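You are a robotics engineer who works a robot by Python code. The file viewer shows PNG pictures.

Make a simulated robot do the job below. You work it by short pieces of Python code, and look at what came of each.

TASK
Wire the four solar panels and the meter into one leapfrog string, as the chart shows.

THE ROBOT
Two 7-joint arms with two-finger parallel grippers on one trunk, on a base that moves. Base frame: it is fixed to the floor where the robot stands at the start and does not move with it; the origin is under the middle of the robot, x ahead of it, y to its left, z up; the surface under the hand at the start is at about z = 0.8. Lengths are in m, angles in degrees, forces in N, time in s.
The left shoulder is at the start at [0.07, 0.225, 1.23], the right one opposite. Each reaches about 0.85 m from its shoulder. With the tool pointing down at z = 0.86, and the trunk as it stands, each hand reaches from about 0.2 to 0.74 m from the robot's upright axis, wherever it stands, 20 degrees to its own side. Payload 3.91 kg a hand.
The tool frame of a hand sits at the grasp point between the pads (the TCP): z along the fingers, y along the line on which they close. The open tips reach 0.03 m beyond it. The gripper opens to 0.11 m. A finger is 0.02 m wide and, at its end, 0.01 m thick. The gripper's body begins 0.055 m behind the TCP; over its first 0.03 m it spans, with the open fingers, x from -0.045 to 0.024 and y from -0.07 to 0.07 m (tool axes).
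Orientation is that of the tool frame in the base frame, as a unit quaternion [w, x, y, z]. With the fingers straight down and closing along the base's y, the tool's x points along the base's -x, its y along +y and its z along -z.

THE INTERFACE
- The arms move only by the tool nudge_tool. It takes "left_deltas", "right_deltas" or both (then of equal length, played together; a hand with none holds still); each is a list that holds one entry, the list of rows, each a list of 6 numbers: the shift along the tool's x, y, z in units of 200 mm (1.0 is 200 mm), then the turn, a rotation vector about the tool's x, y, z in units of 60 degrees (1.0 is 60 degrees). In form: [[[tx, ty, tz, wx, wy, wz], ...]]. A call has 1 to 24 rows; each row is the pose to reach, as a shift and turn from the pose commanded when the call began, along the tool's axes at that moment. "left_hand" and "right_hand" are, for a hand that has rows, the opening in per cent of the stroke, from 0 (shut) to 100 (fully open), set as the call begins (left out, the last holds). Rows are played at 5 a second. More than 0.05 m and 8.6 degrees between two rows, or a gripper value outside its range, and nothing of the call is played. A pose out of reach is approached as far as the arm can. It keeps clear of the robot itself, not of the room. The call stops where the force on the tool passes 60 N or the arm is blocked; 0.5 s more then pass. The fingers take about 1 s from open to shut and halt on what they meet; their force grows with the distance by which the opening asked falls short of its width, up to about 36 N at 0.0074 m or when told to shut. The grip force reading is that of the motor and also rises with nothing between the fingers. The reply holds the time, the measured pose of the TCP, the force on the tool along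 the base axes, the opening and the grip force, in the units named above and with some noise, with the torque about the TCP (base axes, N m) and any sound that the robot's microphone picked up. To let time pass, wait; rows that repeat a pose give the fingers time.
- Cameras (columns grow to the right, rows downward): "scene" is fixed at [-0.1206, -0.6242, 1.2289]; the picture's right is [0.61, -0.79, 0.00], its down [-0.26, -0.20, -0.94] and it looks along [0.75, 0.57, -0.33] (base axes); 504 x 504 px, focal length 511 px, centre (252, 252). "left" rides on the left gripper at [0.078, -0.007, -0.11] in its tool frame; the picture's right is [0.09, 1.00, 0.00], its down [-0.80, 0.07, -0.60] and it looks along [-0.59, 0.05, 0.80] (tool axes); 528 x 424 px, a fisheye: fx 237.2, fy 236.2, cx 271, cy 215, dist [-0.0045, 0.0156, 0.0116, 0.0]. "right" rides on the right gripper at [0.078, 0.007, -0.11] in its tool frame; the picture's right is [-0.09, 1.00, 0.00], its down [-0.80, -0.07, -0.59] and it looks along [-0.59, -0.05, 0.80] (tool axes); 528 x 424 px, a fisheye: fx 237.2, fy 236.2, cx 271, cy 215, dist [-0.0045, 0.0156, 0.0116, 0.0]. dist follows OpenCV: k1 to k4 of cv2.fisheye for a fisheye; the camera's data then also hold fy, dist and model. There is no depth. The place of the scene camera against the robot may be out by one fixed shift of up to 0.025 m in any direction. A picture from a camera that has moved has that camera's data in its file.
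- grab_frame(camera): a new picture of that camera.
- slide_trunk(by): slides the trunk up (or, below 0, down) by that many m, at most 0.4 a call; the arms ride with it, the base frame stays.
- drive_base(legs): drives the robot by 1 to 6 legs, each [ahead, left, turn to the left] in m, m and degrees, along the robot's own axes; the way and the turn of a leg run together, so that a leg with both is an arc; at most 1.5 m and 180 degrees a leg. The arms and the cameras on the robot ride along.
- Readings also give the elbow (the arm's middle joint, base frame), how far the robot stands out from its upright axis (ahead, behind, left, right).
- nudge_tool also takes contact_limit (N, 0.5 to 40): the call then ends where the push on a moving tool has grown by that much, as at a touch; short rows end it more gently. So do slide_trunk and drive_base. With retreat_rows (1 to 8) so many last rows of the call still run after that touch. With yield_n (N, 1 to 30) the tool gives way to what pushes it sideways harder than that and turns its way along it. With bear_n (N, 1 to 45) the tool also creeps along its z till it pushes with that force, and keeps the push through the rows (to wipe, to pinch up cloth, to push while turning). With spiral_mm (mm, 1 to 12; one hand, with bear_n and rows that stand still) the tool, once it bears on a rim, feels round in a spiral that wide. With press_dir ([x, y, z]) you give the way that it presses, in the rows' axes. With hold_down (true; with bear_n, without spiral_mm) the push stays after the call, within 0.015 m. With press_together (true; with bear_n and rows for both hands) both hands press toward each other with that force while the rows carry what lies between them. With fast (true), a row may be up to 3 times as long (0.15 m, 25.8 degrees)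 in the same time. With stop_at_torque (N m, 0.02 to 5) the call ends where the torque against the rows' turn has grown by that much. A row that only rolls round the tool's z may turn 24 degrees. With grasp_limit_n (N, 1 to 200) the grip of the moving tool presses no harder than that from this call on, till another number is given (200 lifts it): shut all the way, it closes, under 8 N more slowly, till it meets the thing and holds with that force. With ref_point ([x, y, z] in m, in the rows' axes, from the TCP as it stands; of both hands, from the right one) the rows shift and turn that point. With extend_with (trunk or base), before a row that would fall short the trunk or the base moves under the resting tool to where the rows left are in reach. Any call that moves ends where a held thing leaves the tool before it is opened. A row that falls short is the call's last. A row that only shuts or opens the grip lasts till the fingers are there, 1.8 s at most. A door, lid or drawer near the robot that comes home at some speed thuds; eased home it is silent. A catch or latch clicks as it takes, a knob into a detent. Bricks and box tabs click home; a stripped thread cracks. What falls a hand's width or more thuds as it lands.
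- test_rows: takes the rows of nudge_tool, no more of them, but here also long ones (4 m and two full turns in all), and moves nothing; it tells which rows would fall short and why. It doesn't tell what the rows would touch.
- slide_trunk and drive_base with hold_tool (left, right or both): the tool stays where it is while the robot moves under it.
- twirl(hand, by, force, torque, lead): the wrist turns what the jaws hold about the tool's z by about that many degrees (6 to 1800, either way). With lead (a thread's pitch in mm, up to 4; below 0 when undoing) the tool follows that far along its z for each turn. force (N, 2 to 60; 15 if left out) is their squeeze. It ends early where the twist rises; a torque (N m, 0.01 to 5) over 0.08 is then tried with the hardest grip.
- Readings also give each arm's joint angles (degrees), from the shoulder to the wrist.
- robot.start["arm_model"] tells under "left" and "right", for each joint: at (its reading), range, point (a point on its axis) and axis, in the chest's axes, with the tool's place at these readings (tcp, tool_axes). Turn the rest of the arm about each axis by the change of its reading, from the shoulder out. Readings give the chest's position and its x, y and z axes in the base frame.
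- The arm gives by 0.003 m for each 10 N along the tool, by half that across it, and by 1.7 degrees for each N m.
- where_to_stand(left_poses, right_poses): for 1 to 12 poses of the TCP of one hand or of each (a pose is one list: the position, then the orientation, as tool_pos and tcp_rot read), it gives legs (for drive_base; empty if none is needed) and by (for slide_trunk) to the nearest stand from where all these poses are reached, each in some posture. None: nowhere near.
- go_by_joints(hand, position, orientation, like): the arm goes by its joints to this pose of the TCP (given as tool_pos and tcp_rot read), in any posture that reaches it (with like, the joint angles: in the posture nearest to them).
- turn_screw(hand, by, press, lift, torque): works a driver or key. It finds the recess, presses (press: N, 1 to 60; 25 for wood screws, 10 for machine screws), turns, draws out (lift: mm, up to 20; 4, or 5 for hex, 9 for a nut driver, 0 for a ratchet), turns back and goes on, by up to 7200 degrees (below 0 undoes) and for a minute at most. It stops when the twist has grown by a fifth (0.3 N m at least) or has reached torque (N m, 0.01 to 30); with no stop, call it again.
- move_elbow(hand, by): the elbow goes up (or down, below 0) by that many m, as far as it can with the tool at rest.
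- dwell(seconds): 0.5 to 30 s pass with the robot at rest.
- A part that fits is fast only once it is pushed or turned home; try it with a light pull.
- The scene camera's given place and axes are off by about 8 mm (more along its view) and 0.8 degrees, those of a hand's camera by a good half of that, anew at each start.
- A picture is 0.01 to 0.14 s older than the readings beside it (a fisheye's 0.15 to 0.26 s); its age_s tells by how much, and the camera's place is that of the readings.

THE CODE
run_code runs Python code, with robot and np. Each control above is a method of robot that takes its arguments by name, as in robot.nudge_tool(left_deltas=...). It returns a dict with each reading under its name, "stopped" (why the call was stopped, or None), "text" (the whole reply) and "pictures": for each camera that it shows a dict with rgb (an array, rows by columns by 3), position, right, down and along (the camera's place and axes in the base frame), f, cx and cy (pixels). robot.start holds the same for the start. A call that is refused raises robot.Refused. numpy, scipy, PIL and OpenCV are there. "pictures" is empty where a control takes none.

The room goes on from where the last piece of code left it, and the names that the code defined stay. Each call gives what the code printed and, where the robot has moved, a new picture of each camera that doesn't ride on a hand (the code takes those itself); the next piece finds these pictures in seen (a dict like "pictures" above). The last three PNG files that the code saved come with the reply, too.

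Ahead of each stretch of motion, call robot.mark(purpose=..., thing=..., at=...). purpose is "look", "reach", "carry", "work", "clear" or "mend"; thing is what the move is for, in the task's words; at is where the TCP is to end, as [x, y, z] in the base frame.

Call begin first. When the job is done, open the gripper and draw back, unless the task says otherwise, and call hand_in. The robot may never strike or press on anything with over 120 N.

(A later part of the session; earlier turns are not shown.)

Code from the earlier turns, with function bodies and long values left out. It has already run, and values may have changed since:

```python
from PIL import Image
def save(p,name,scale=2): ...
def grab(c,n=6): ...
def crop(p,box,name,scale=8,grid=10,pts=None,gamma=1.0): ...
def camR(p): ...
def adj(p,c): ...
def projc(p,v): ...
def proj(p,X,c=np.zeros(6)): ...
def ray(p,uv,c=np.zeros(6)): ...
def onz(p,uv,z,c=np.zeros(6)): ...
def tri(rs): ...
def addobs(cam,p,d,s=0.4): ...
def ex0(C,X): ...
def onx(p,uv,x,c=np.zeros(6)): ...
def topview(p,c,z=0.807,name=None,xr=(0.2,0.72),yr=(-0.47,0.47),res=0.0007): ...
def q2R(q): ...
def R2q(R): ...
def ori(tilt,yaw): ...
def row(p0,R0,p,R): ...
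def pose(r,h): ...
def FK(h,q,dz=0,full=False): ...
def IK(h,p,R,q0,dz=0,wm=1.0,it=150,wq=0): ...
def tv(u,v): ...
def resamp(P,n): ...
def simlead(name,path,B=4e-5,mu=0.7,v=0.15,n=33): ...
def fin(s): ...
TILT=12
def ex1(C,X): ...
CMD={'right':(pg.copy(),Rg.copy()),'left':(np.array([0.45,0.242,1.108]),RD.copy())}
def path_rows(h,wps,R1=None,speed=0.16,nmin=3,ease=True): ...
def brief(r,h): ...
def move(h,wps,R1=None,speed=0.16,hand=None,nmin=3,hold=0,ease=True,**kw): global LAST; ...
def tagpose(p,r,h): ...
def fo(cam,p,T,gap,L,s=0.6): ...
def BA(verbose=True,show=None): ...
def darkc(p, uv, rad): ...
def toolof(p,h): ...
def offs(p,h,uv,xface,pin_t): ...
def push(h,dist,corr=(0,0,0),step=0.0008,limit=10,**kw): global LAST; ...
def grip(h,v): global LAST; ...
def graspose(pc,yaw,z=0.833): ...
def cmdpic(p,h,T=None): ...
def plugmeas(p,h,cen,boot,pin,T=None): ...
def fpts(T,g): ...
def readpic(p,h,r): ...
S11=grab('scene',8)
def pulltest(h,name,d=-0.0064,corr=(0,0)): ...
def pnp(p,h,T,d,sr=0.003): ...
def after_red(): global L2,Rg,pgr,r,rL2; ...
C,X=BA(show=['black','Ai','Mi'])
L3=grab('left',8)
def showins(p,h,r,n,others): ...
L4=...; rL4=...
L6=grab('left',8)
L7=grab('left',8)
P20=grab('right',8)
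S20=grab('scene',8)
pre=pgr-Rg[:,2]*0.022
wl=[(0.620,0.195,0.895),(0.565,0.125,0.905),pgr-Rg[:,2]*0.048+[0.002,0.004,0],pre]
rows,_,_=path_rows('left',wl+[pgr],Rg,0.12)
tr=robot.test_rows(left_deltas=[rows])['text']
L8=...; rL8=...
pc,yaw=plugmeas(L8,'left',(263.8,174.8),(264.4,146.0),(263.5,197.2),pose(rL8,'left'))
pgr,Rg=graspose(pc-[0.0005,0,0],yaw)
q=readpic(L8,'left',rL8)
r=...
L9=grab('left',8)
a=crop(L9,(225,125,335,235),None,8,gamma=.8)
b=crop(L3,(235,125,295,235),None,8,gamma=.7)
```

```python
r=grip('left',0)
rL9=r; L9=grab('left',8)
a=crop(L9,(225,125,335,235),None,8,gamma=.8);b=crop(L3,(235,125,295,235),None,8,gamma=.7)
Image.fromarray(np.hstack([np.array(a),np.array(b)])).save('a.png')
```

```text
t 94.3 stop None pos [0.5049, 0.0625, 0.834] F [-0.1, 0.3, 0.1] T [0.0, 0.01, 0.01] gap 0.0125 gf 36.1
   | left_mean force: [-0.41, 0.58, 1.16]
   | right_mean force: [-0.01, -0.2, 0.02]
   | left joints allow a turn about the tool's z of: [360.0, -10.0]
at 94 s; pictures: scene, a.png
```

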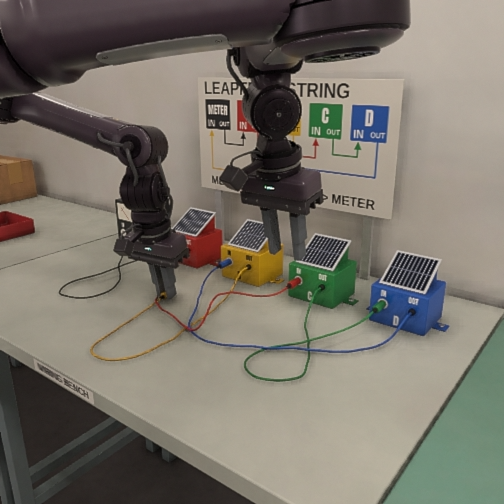

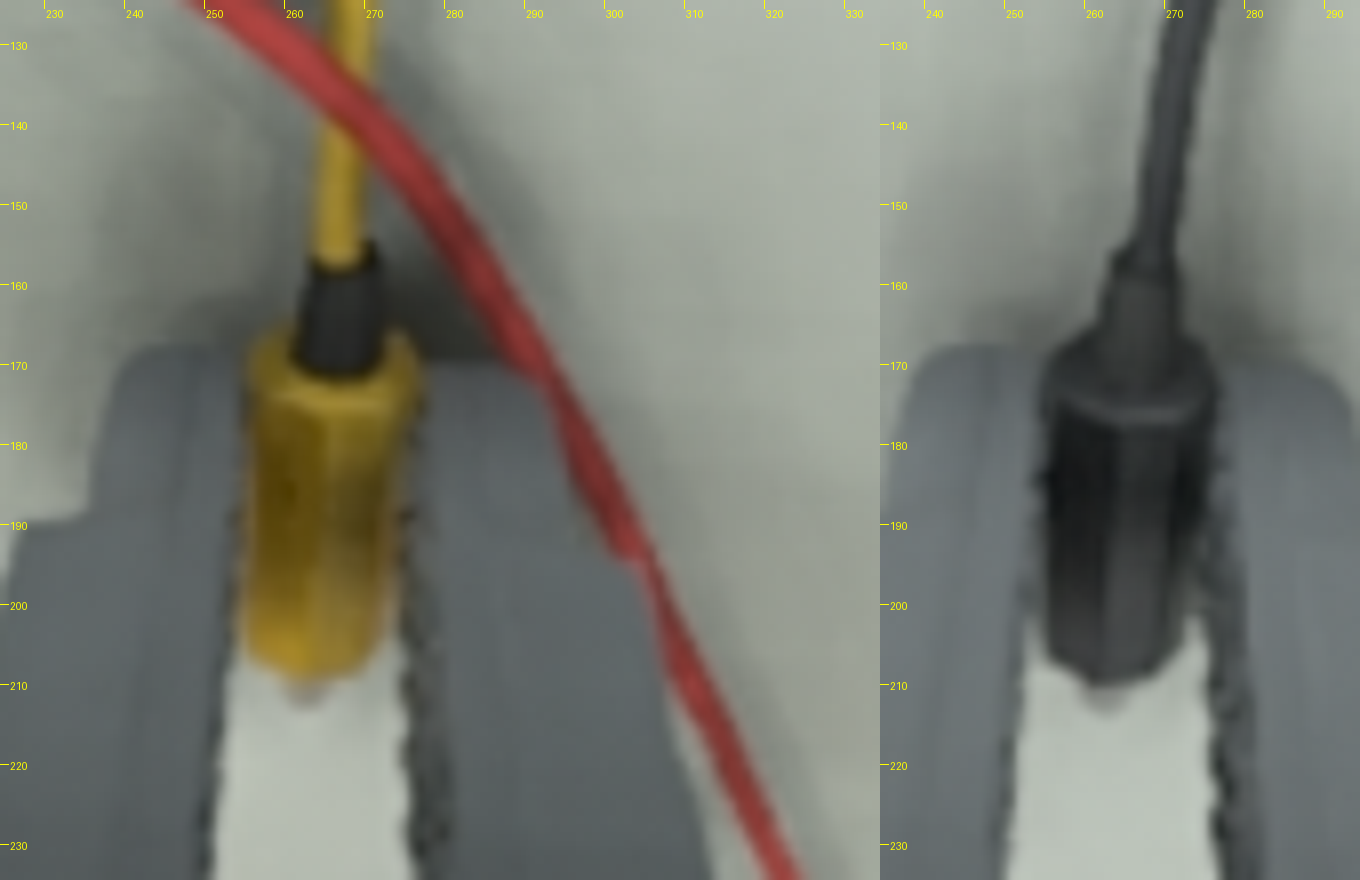

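```python
print('meter top',onx(readpic(L4,'left',rL4),(488.5,300),0.655,C['left']),onx(S20,(141.5,205.3),0.655,C['scene']),onx(S20,(114.7,199),0.655,C['scene']))
CMD['left']=(np.array([0.5058,0.0626,0.8342]),Rg)
mid=np.array([0.548,0.235,0.888])
robot.mark(purpose='carry',thing='yellow plug of panel B to IN of the meter',at=[0.619,0.3664,0.867])
r=move('left',[(0.516,0.063,0.862),(0.538,0.11,0.885),mid],ori(TILT,4),speed=0.09)
L10=grab('left',6); P21=grab('right',6); save(L10,'a.png',2); save(P21,'b.png',2)
```

```text
meter top [0.655  0.3879 0.917 ] [0.655  0.2895 0.9188] [0.655  0.3867 0.9198]
t 97.3 stop None pos [0.548, 0.2352, 0.8868] F [1.1, -0.9, 0.0] T [-0.02, -0.03, -0.04] gap 0.0125 gf 36.2
   | left joints allow a turn about the tool's z of: [330.0, -30.0]
   cmd [0.548 0.235 0.888] err [ 0.      0.0002 -0.0012] [-0.15  0.05 -0.44]
at 97 s; pictures: scene, a.png, b.png
```

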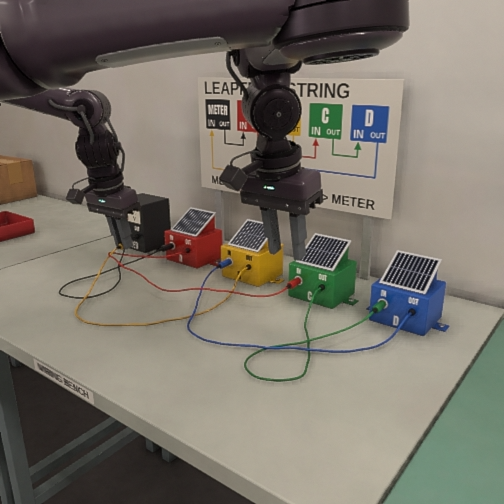

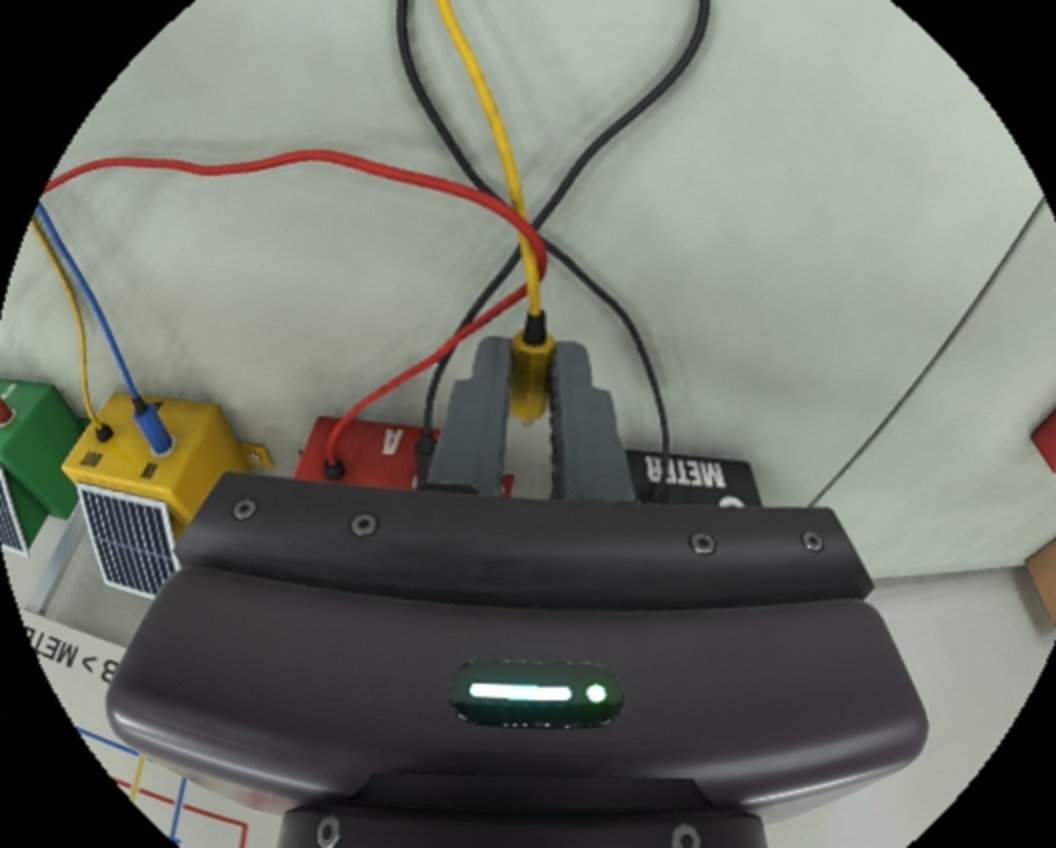

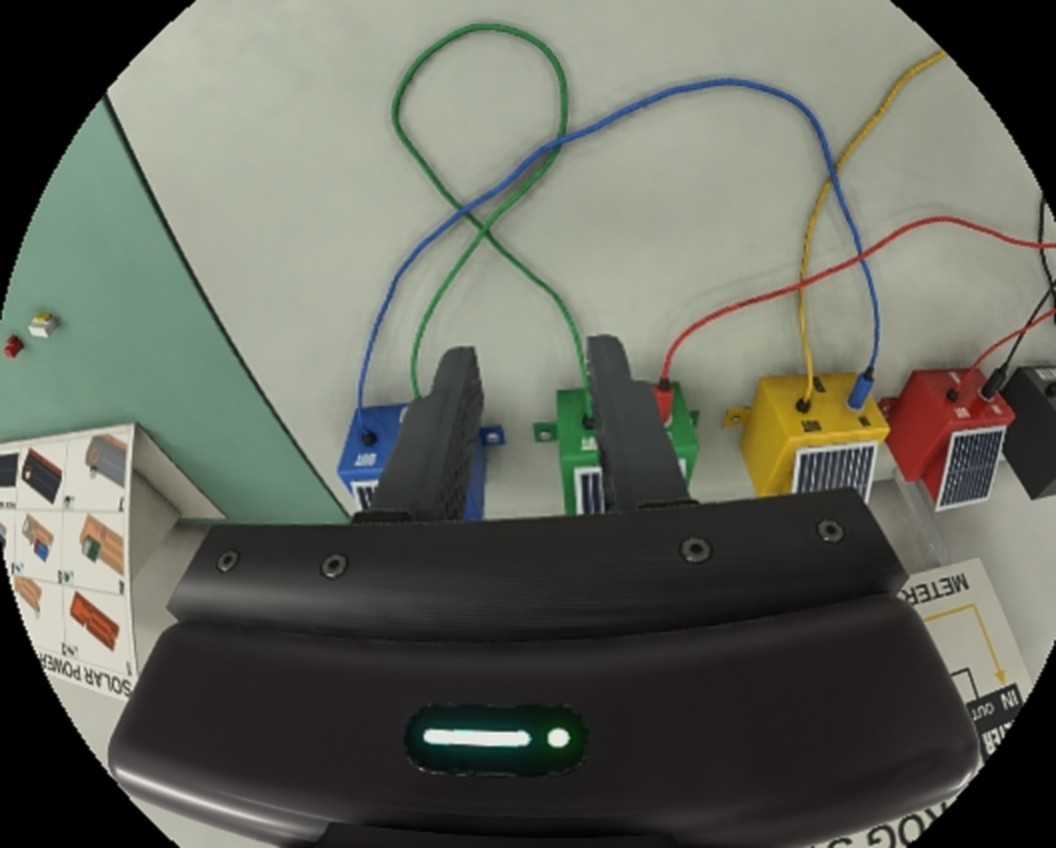

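```python
pe=np.array([0.588,0.345,0.876])
r=move('left',[(0.572,0.285,0.886),pe],ori(TILT,0.5),speed=0.05,ease=False,contact_limit=3)
L11=grab('left',6); S21=grab('scene',6); save(L11,'a.png',2); crop(S21,(50,200,330,360),'b.png',5)
```

```text
t 102.6 stop None pos [0.5891, 0.3455, 0.8759] F [-0.1, 0.0, -0.1] T [0.01, -0.04, 0.03] gap 0.0125 gf 35.8
   | left joints allow a turn about the tool's z of: [310.0, -60.0]
   cmd [0.588 0.345 0.876] err [ 0.0011  0.0005 -0.0001] [ 0.11  0.18 -0.49]
at 103 s; pictures: scene, a.png, b.png
```

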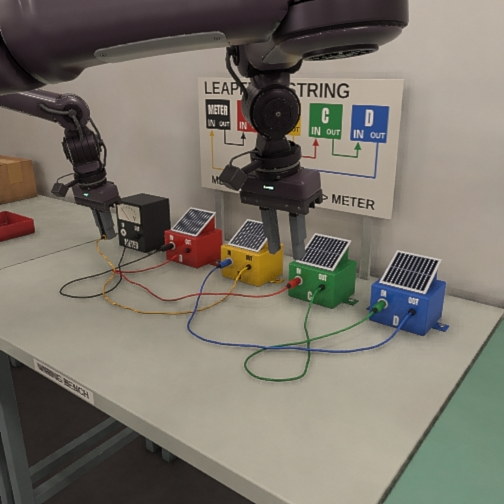

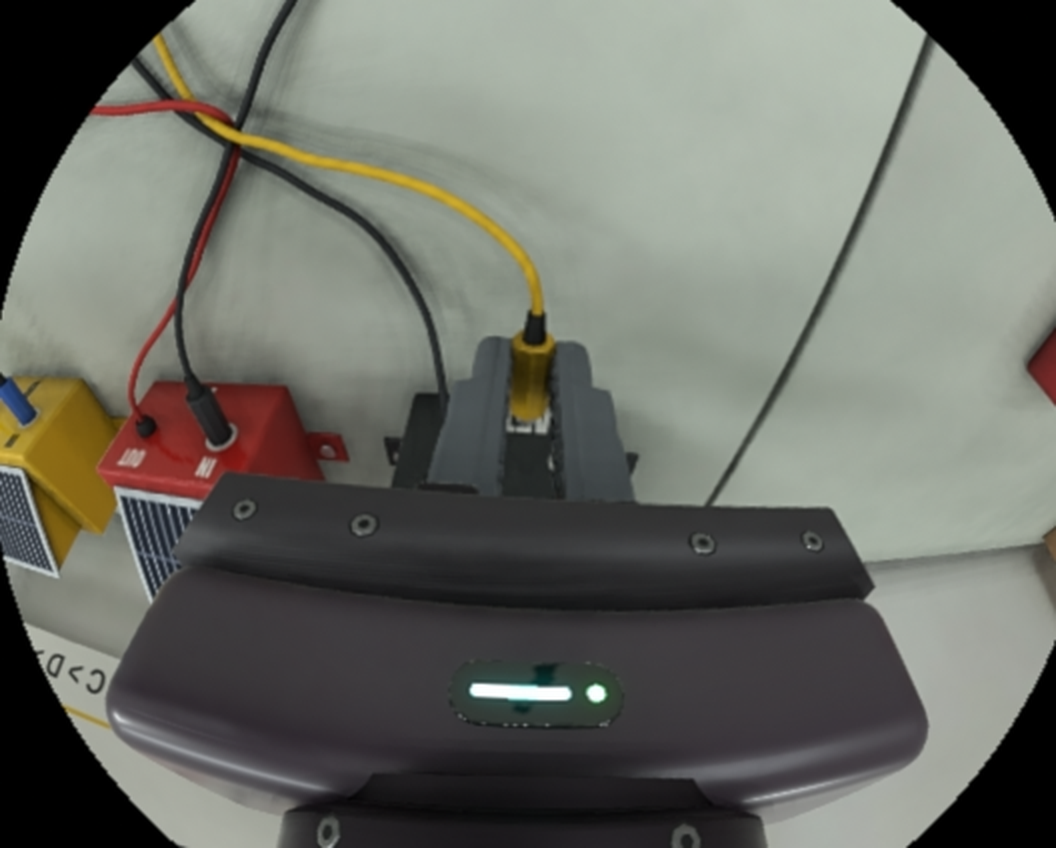

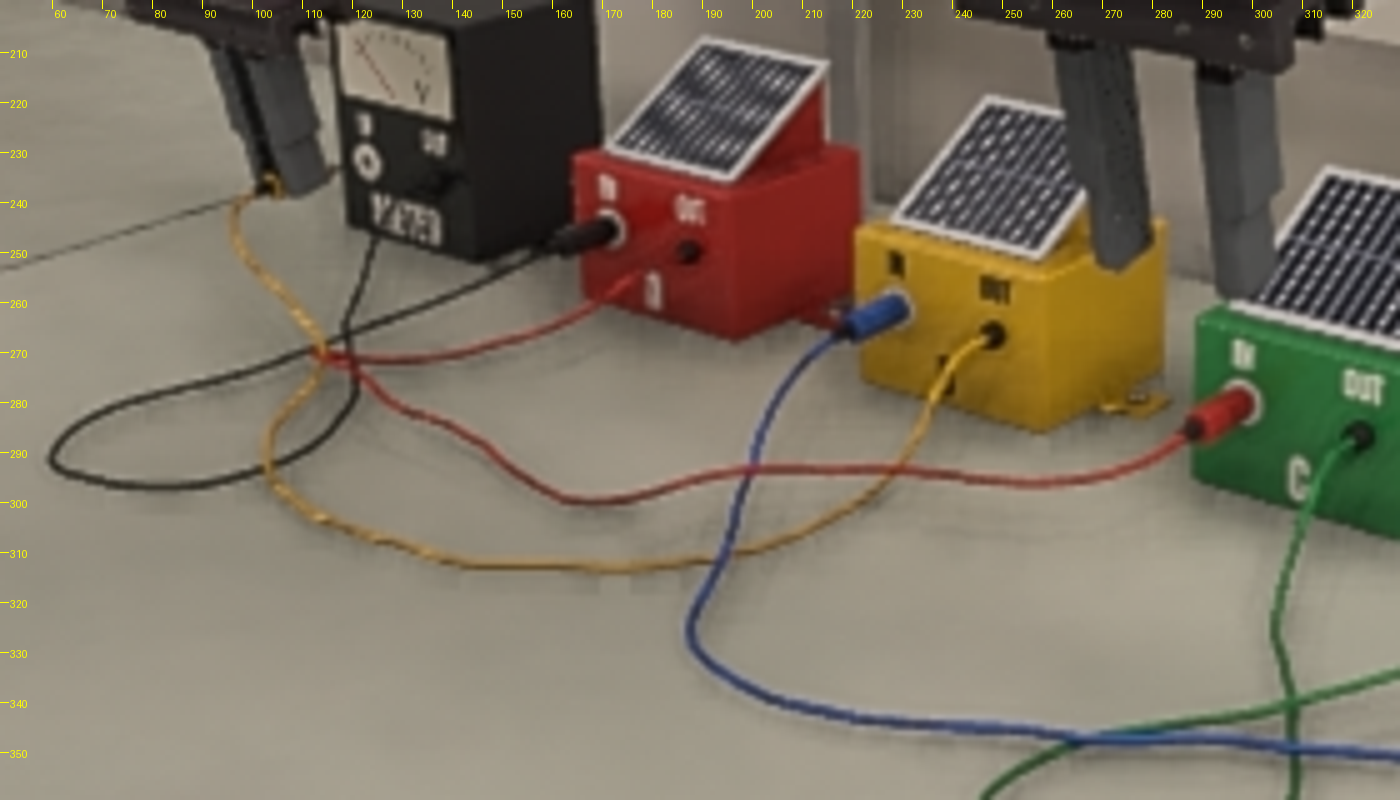

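```python
pend=np.array([0.621,0.3668,0.8672])
R0l=ori(TILT,0.3)
r=move('left',[(0.596,0.363,0.869),(0.607,0.3668,0.8672),pend],R0l,speed=0.04,hold=2); rL12=r
L12=grab('left',8); showins(L12,'left',r,'Mi',['Ai']); save(L12,'b.png',2)
```

```text
t 104.4 stop None pos [0.6226, 0.367, 0.8686] F [1.3, 0.9, 0.4] T [-0.01, 0.03, 0.04] gap 0.0125 gf 36.2
   | left_mean force: [-0.14, -0.52, 0.16]
   | right_mean force: [-0.35, -0.09, -0.3]
   | left joints allow a turn about the tool's z of: [310.0, -70.0]
   cmd [0.621  0.3668 0.8672] err [0.0016 0.0002 0.0014] [ 0.1   0.18 -0.17]
Mi [261.7442 210.0793] ['Ai'] [array([ 75.5247, 197.21  ])] cam-derived [0.6225 0.3703 0.8703]
at 105 s; pictures: scene, a.png, b.png
```

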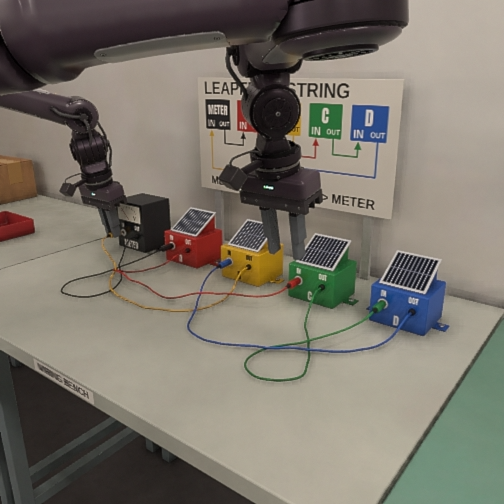

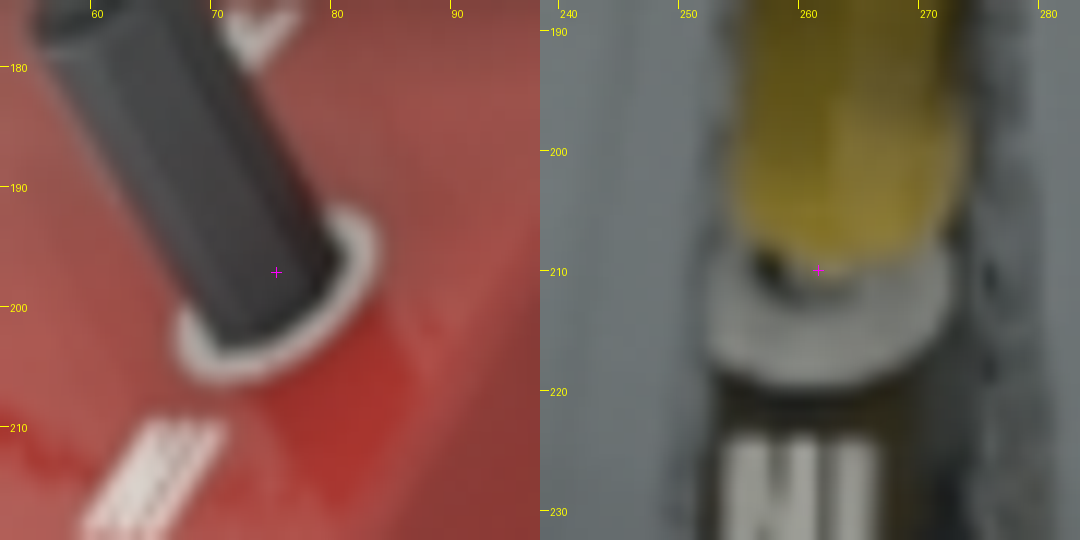

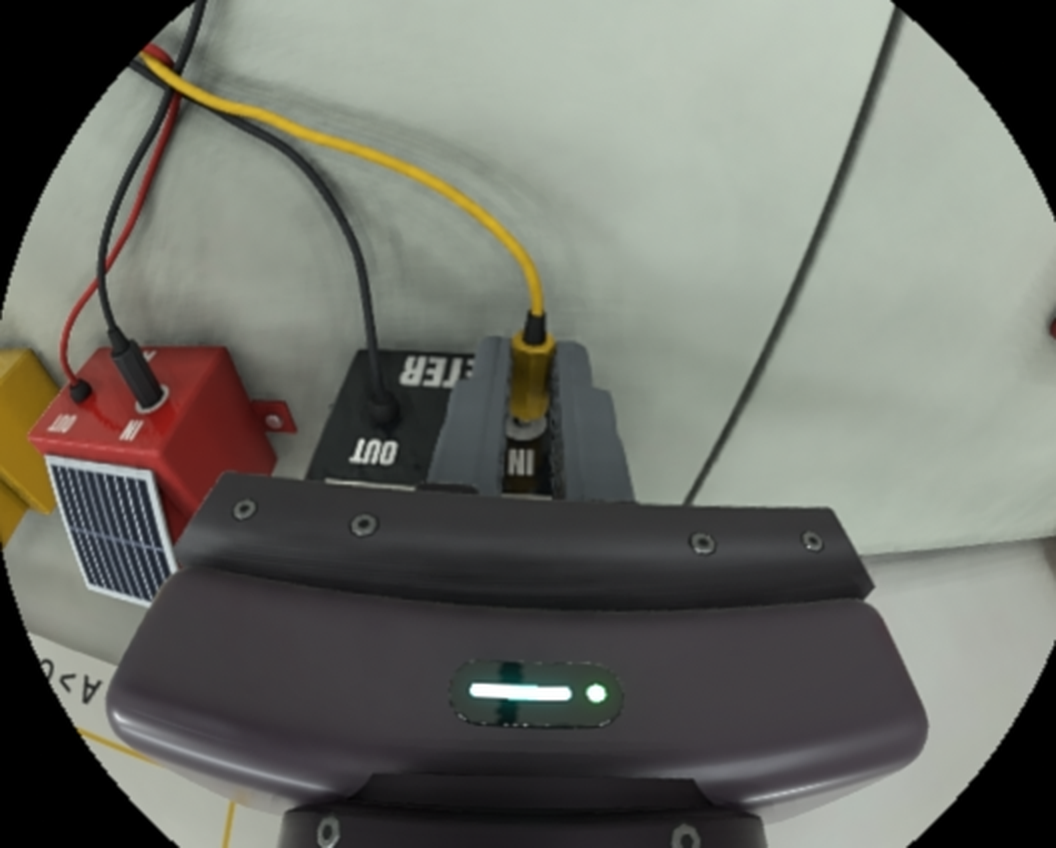

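```python
robot.mark(purpose='work',thing='yellow plug into IN of the meter',at=[0.634,0.366,0.867])
p0,R0=CMD['left']
ps=[p0+[0,-0.0008,-0.0011]]+[p0+[0.001*i-0.0005,-0.0008,-0.0011] for i in range(1,19)]
ps.append(ps[-1])
r=robot.nudge_tool(left_deltas=[[row(p0,R0,p,R0) for p in ps]],contact_limit=15); LAST=r; brief(r,'left'); print(ps[-1])
CMD['left']=(ps[-1],R0) if r['stopped'] is None else (np.array([r['left_tool_pos'][0],ps[-1][1],ps[-1][2]]),R0)
L13=grab('left',8); S22=grab('scene',8)
a=crop(L13,(235,145,295,245),None,9,gamma=.7);b=crop(L6,(235,145,295,245),None,9,gamma=.7)
Image.fromarray(np.hstack([np.array(a),np.array(b)])).save('a.png'); crop(S22,(70,170,190,290),'b.png',8)
```

```text
t 108.7 stop stopped in row 18 (left hand): the force on the tool changed by as much as was asked; the commanded pose now lies on the row's line, as far along as the tool got pos [0.6336, 0.3657, 0.868] F [-4.6, 1.6, 2.1] T [0.01, 0.06, 0.02] gap 0.0125 gf 35.6
   | left joints allow a turn about the tool's z of: [310.0, -70.0]
   | heard: snap
   | stopped in row 18 (left hand): the force on the tool changed by as much as was asked; the commanded pose now lies on the row's line, as far along as the tool got
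[0.6385 0.366  0.8661]
at 109 s; pictures: scene, a.png, b.png
```

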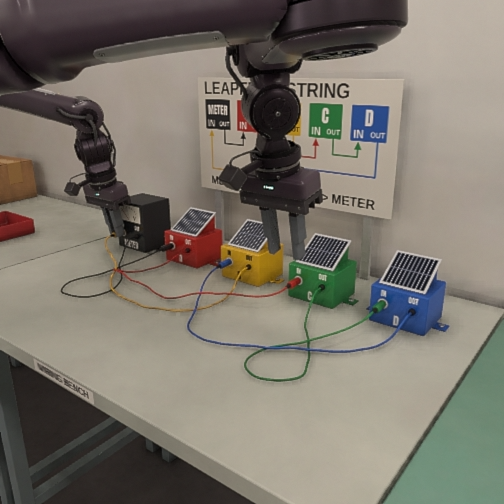

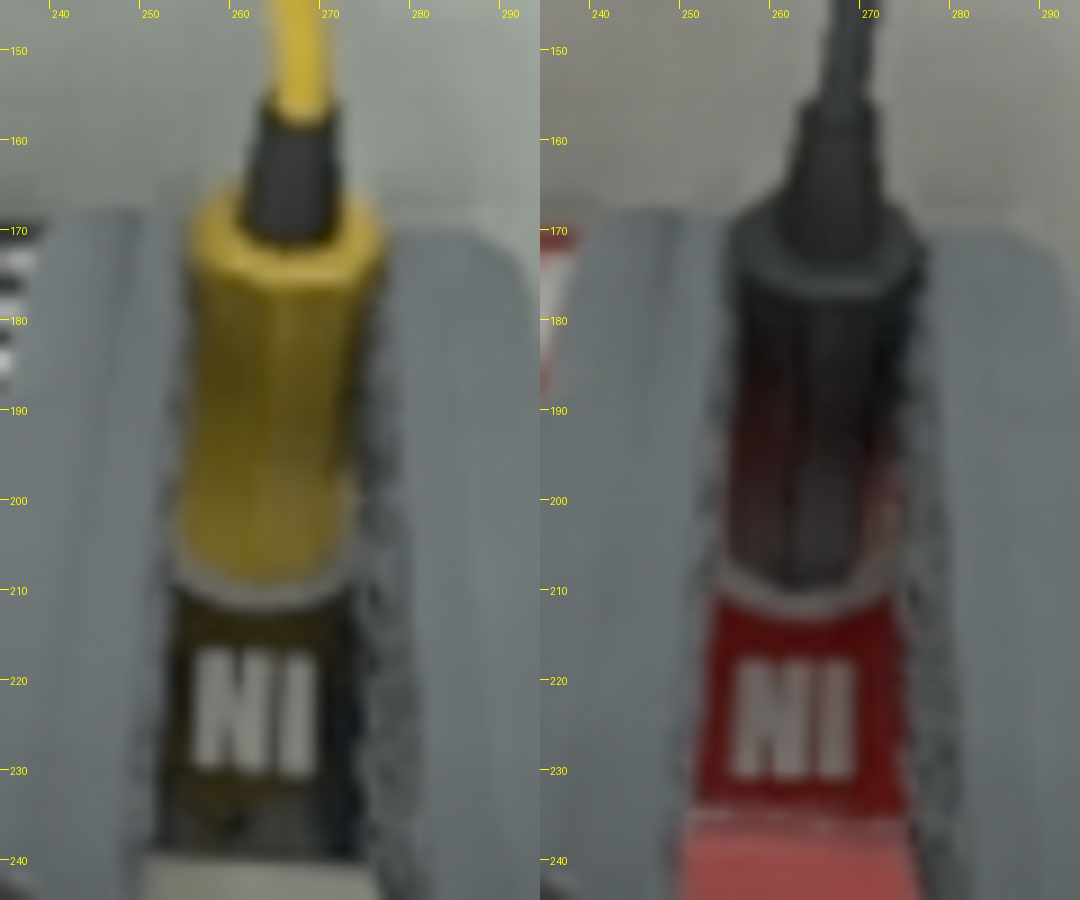

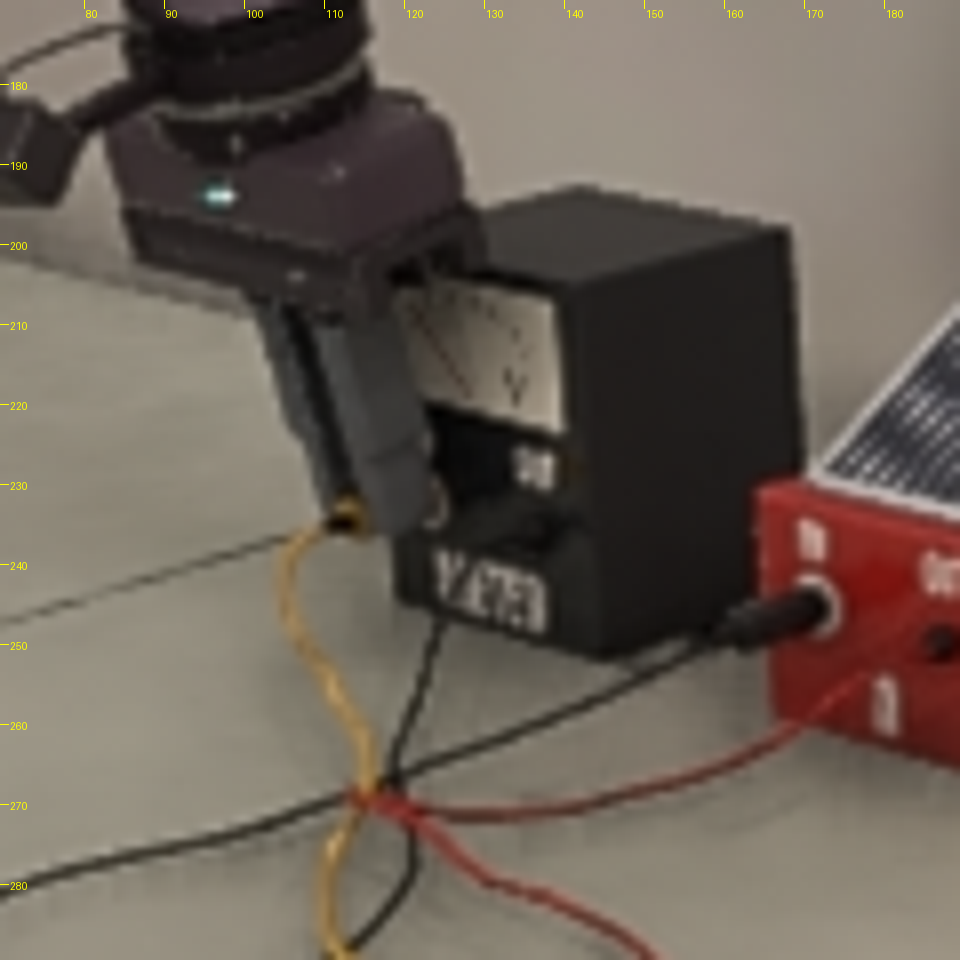

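```python
ok=pulltest('left','yellow plug',d=-0.0036,corr=(0.0002,0.0005))
def finish():
    global r
    tgt=np.array([0.49,0.33,0.985])
    robot.mark(purpose='clear',thing='yellow plug, seated in IN of the meter',at=tgt.tolist())
    grip('left',30)
    r=move('left',[(0.618,0.366,0.895),(0.575,0.358,0.935),tgt],speed=0.11,hold=1)
    global L14,P22,S23
    L14=grab('left',8); P22=grab('right',8); S23=grab('scene',8)
    save(L14,'a.png',2); save(P22,'b.png',2); crop(S23,(90,185,450,345),'c.png',4)
if ok: finish()
```

```text
t 110.0 stop None pos [0.6332, 0.3658, 0.8676] F [4.7, 1.2, 0.5] T [-0.01, -0.09, 0.05] gap 0.0124 gf 35.9
   | left_mean force: [3.81, 0.86, 1.13]
   | right_mean force: [0.55, 0.27, -0.16]
   | left joints allow a turn about the tool's z of: [310.0, -70.0]
   cmd [0.63   0.3662 0.8666] err [ 0.0032 -0.0004  0.001 ] [ 0.15 -0.4  -0.63]
pull 3.81 moved -0.00040000000000006697
t 112.0 stop None pos [0.6311, 0.3636, 0.8669] F [-0.9, 0.2, 0.2] T [0.05, 0.06, 0.0] gap 0.0326 gf 0.0
   | left_mean force: [0.33, -0.16, -0.18]
   | right_mean force: [-0.08, 0.38, -0.28]
   | left joints allow a turn about the tool's z of: [310.0, -70.0]
t 114.5 stop None pos [0.4898, 0.3306, 0.9835] F [0.7, -0.2, 0.0] T [0.01, 0.01, -0.04] gap 0.0326 gf 0.1
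   | left joints allow a turn about the tool's z of: [310.0, -30.0]
   cmd [0.49  0.33  0.985] err [-0.0002  0.0006 -0.0015] [ 0.14 -0.17 -0.52]
at 114 s; pictures: scene, a.png, b.png, c.png
```

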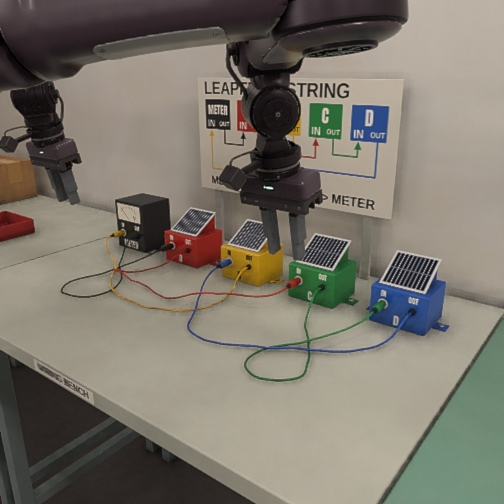

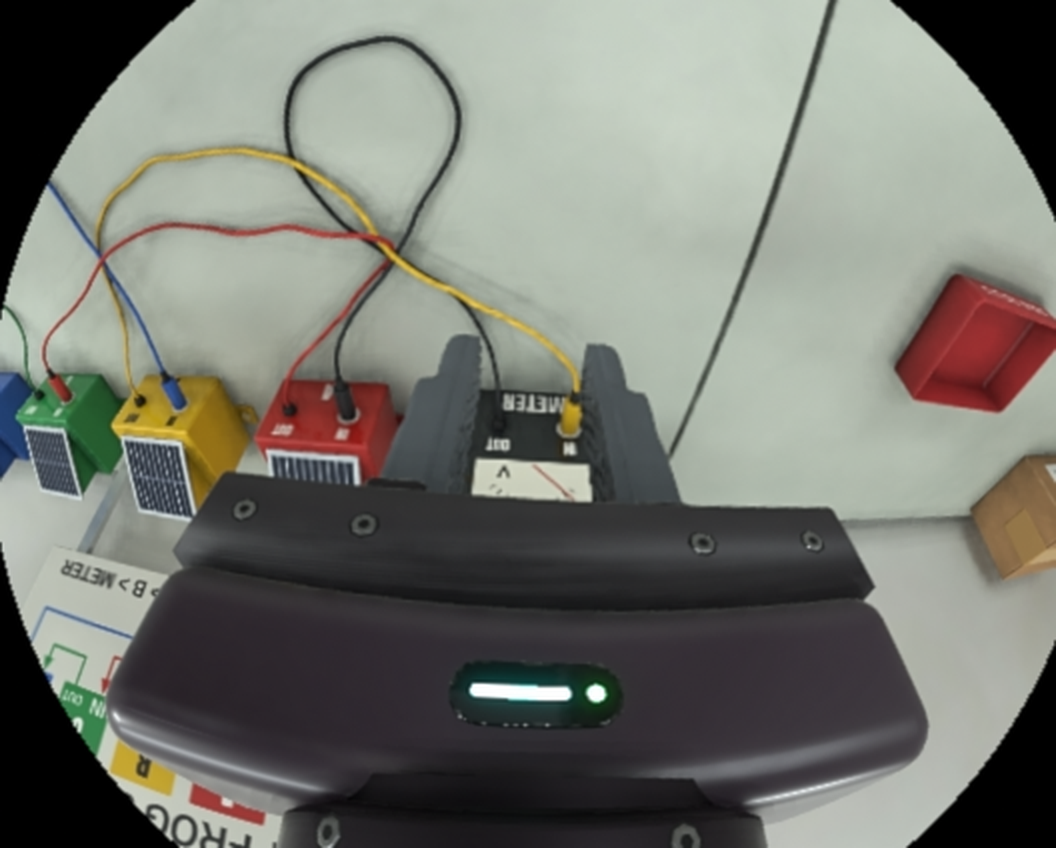

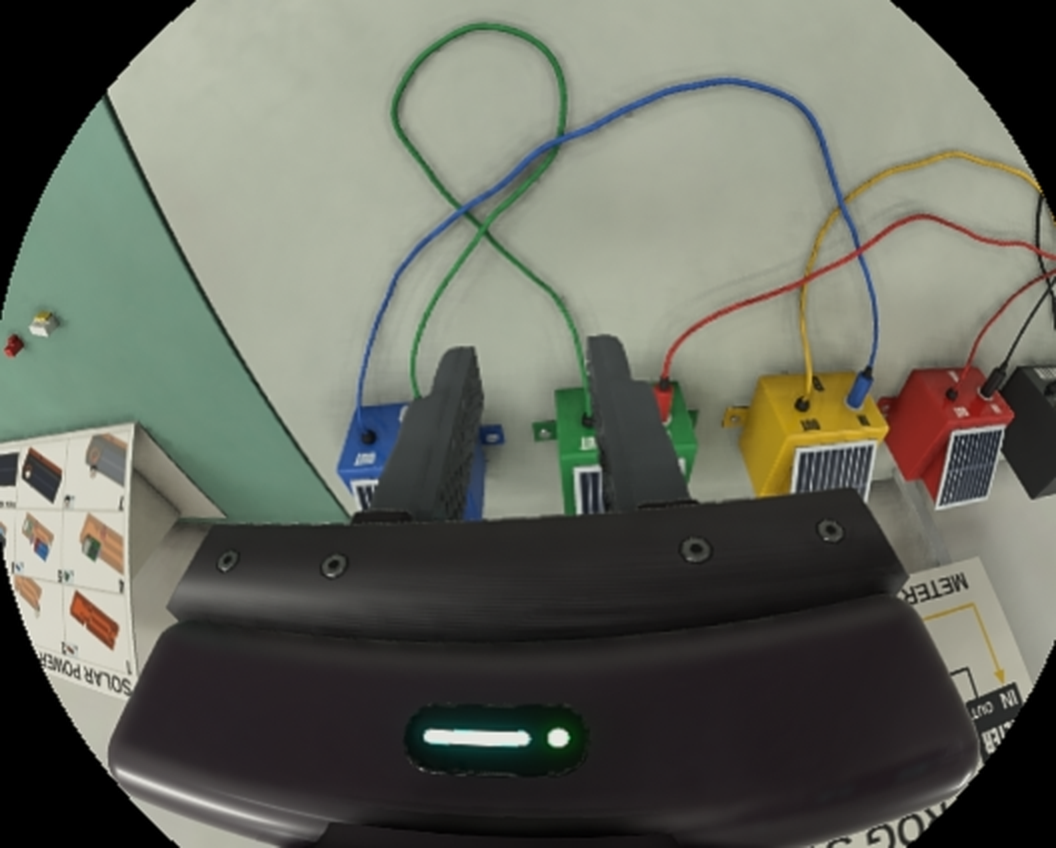

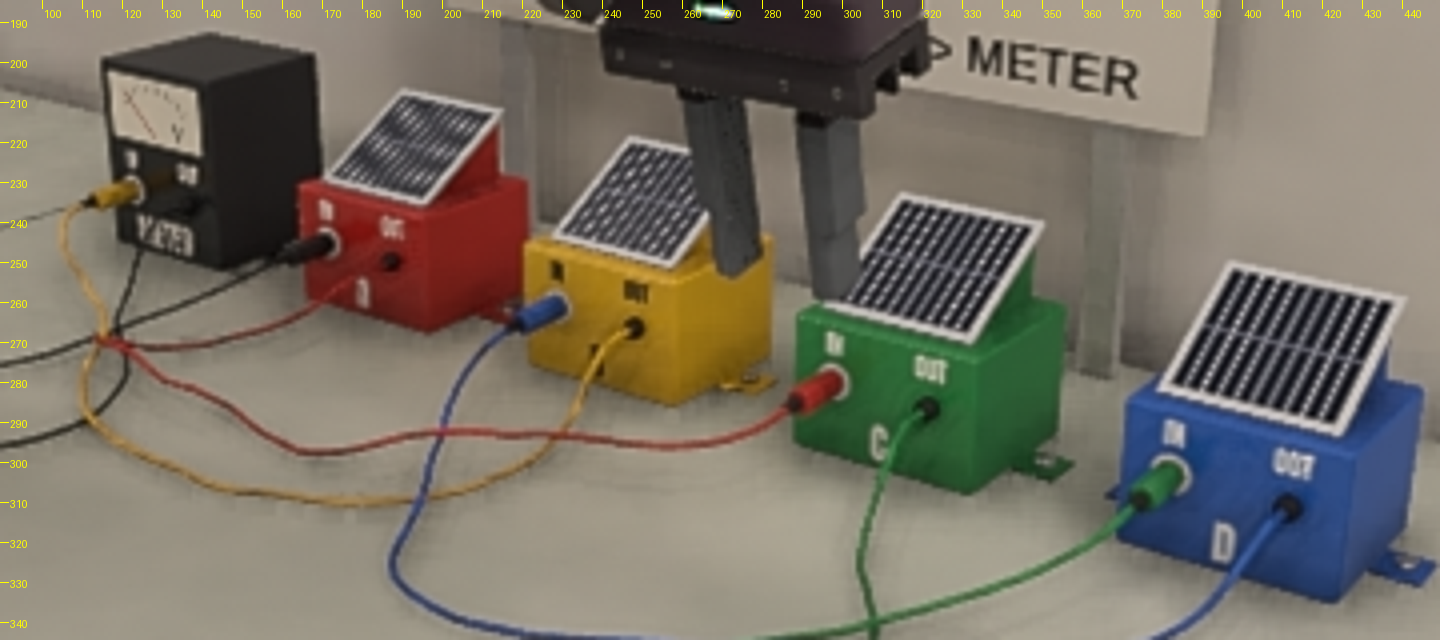

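```python
rows_=[]
for Sx in (S20,S23):
    rows_.append(np.hstack([np.array(crop(Sx,(x-20,y-12,x+10,y+14),None,10,grid=0,gamma=.8)) for x,y in [(123,232),(172,245),(229,261),(298,280),(382,303)]]))
Image.fromarray(np.vstack(rows_)).save('a.png')
for n,(x,y),ref in [('black',(172,245),S21),('blue',(229,261),S11),('red',(298,280),S20),('green',(382,303),S20)]:
    a=ref['rgb'][y-8:y+10,x-14:x+6].mean(2);b=S23['rgb'][y-8:y+10,x-14:x+6].mean(2)
    print(n,np.corrcoef(a.ravel(),b.ravel())[0,1])
```

```text
black 0.9991012785304924
blue 0.9898951281394207
red 0.9814561702759754
green 0.9997521819039457
at 114 s; pictures: a.png
```

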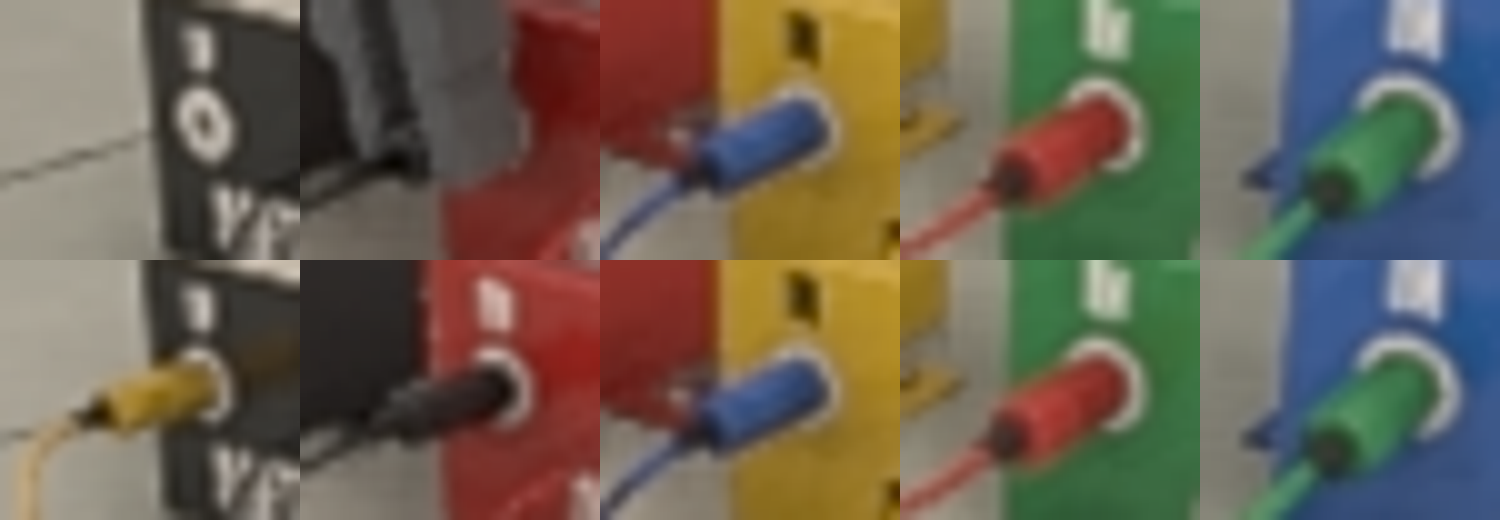

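```python
ims=[np.array(crop(p,(315,178,355,225),None,12,grid=0,gamma=.8)) for p in (P20,P21,P22)]
Image.fromarray(np.hstack(ims)).save('a.png')
def plugcheck(p,h,n,w=22):
    u=proj(p,X[n]-[0.015,0,0],C[h]); th=np.linspace(0,2*np.pi,12)
    pts=proj(p,np.array([X[n]+[-0.0005,0,0],X[n]+[-0.0305,0,0],X[n]+[-0.0405,0,0]]),C[h])
    return np.array(crop(p,(int(u[0])-w,int(u[1])-w,int(u[0])+w,int(u[1])+w),None,9,grid=0,gamma=.8,pts=pts))
Image.fromarray(np.hstack([plugcheck(L14,'left',n) for n in ['Ci','Bi','Ai','Mi']])).save('b.png')
```

```text
at 114 s; pictures: a.png, b.png
```

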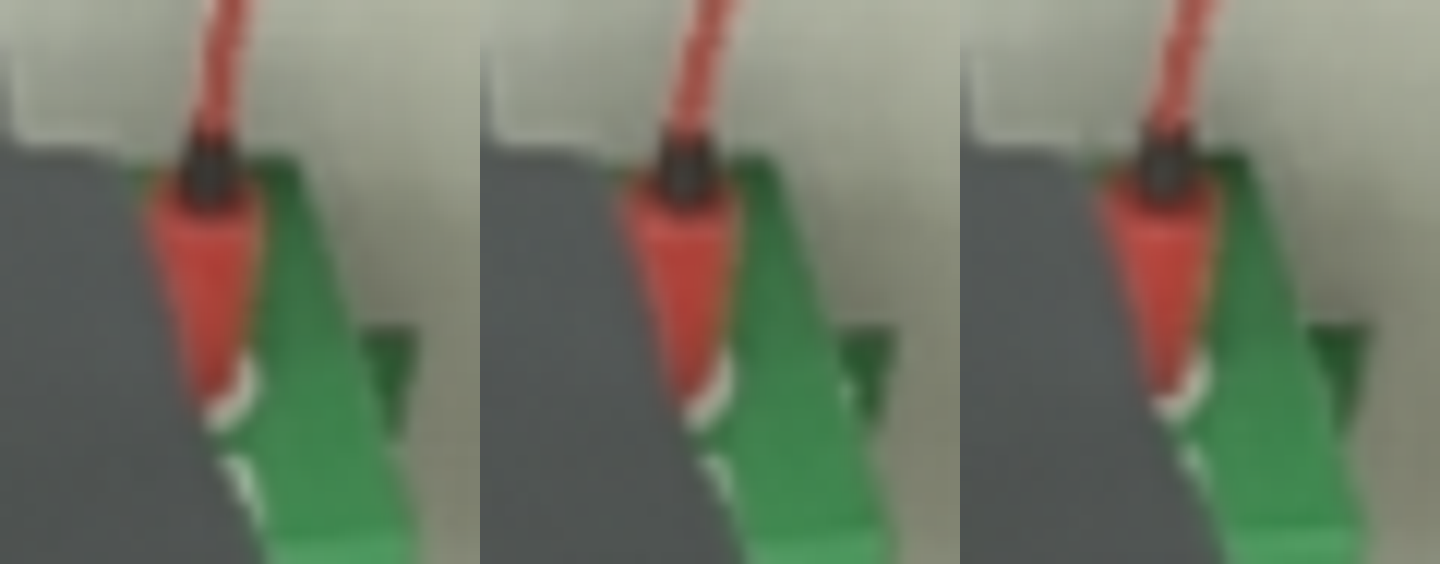

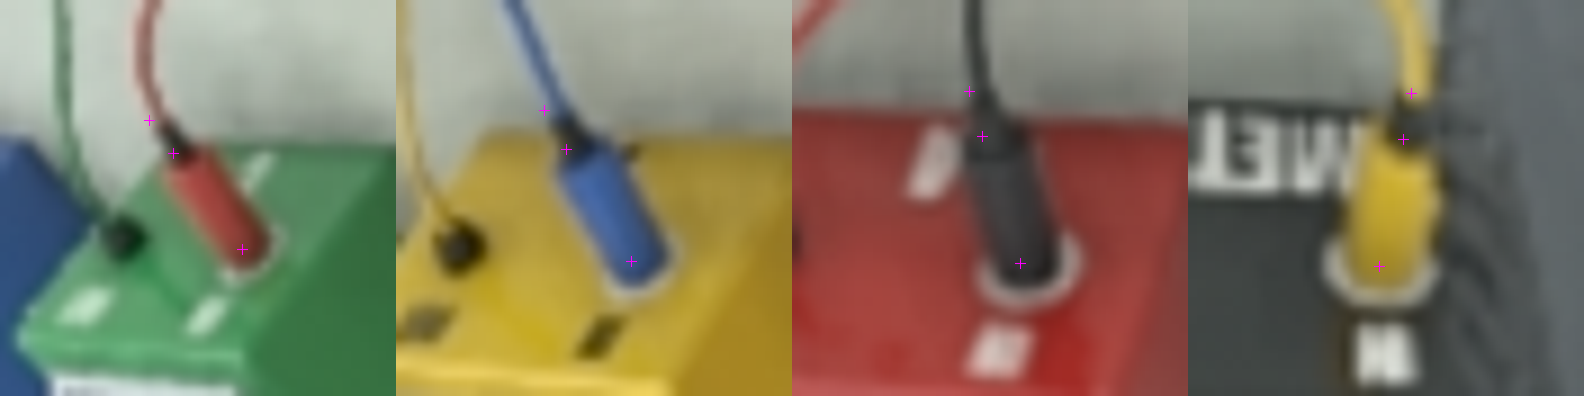

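Request:
hand_in()

```text
Handed in.
```

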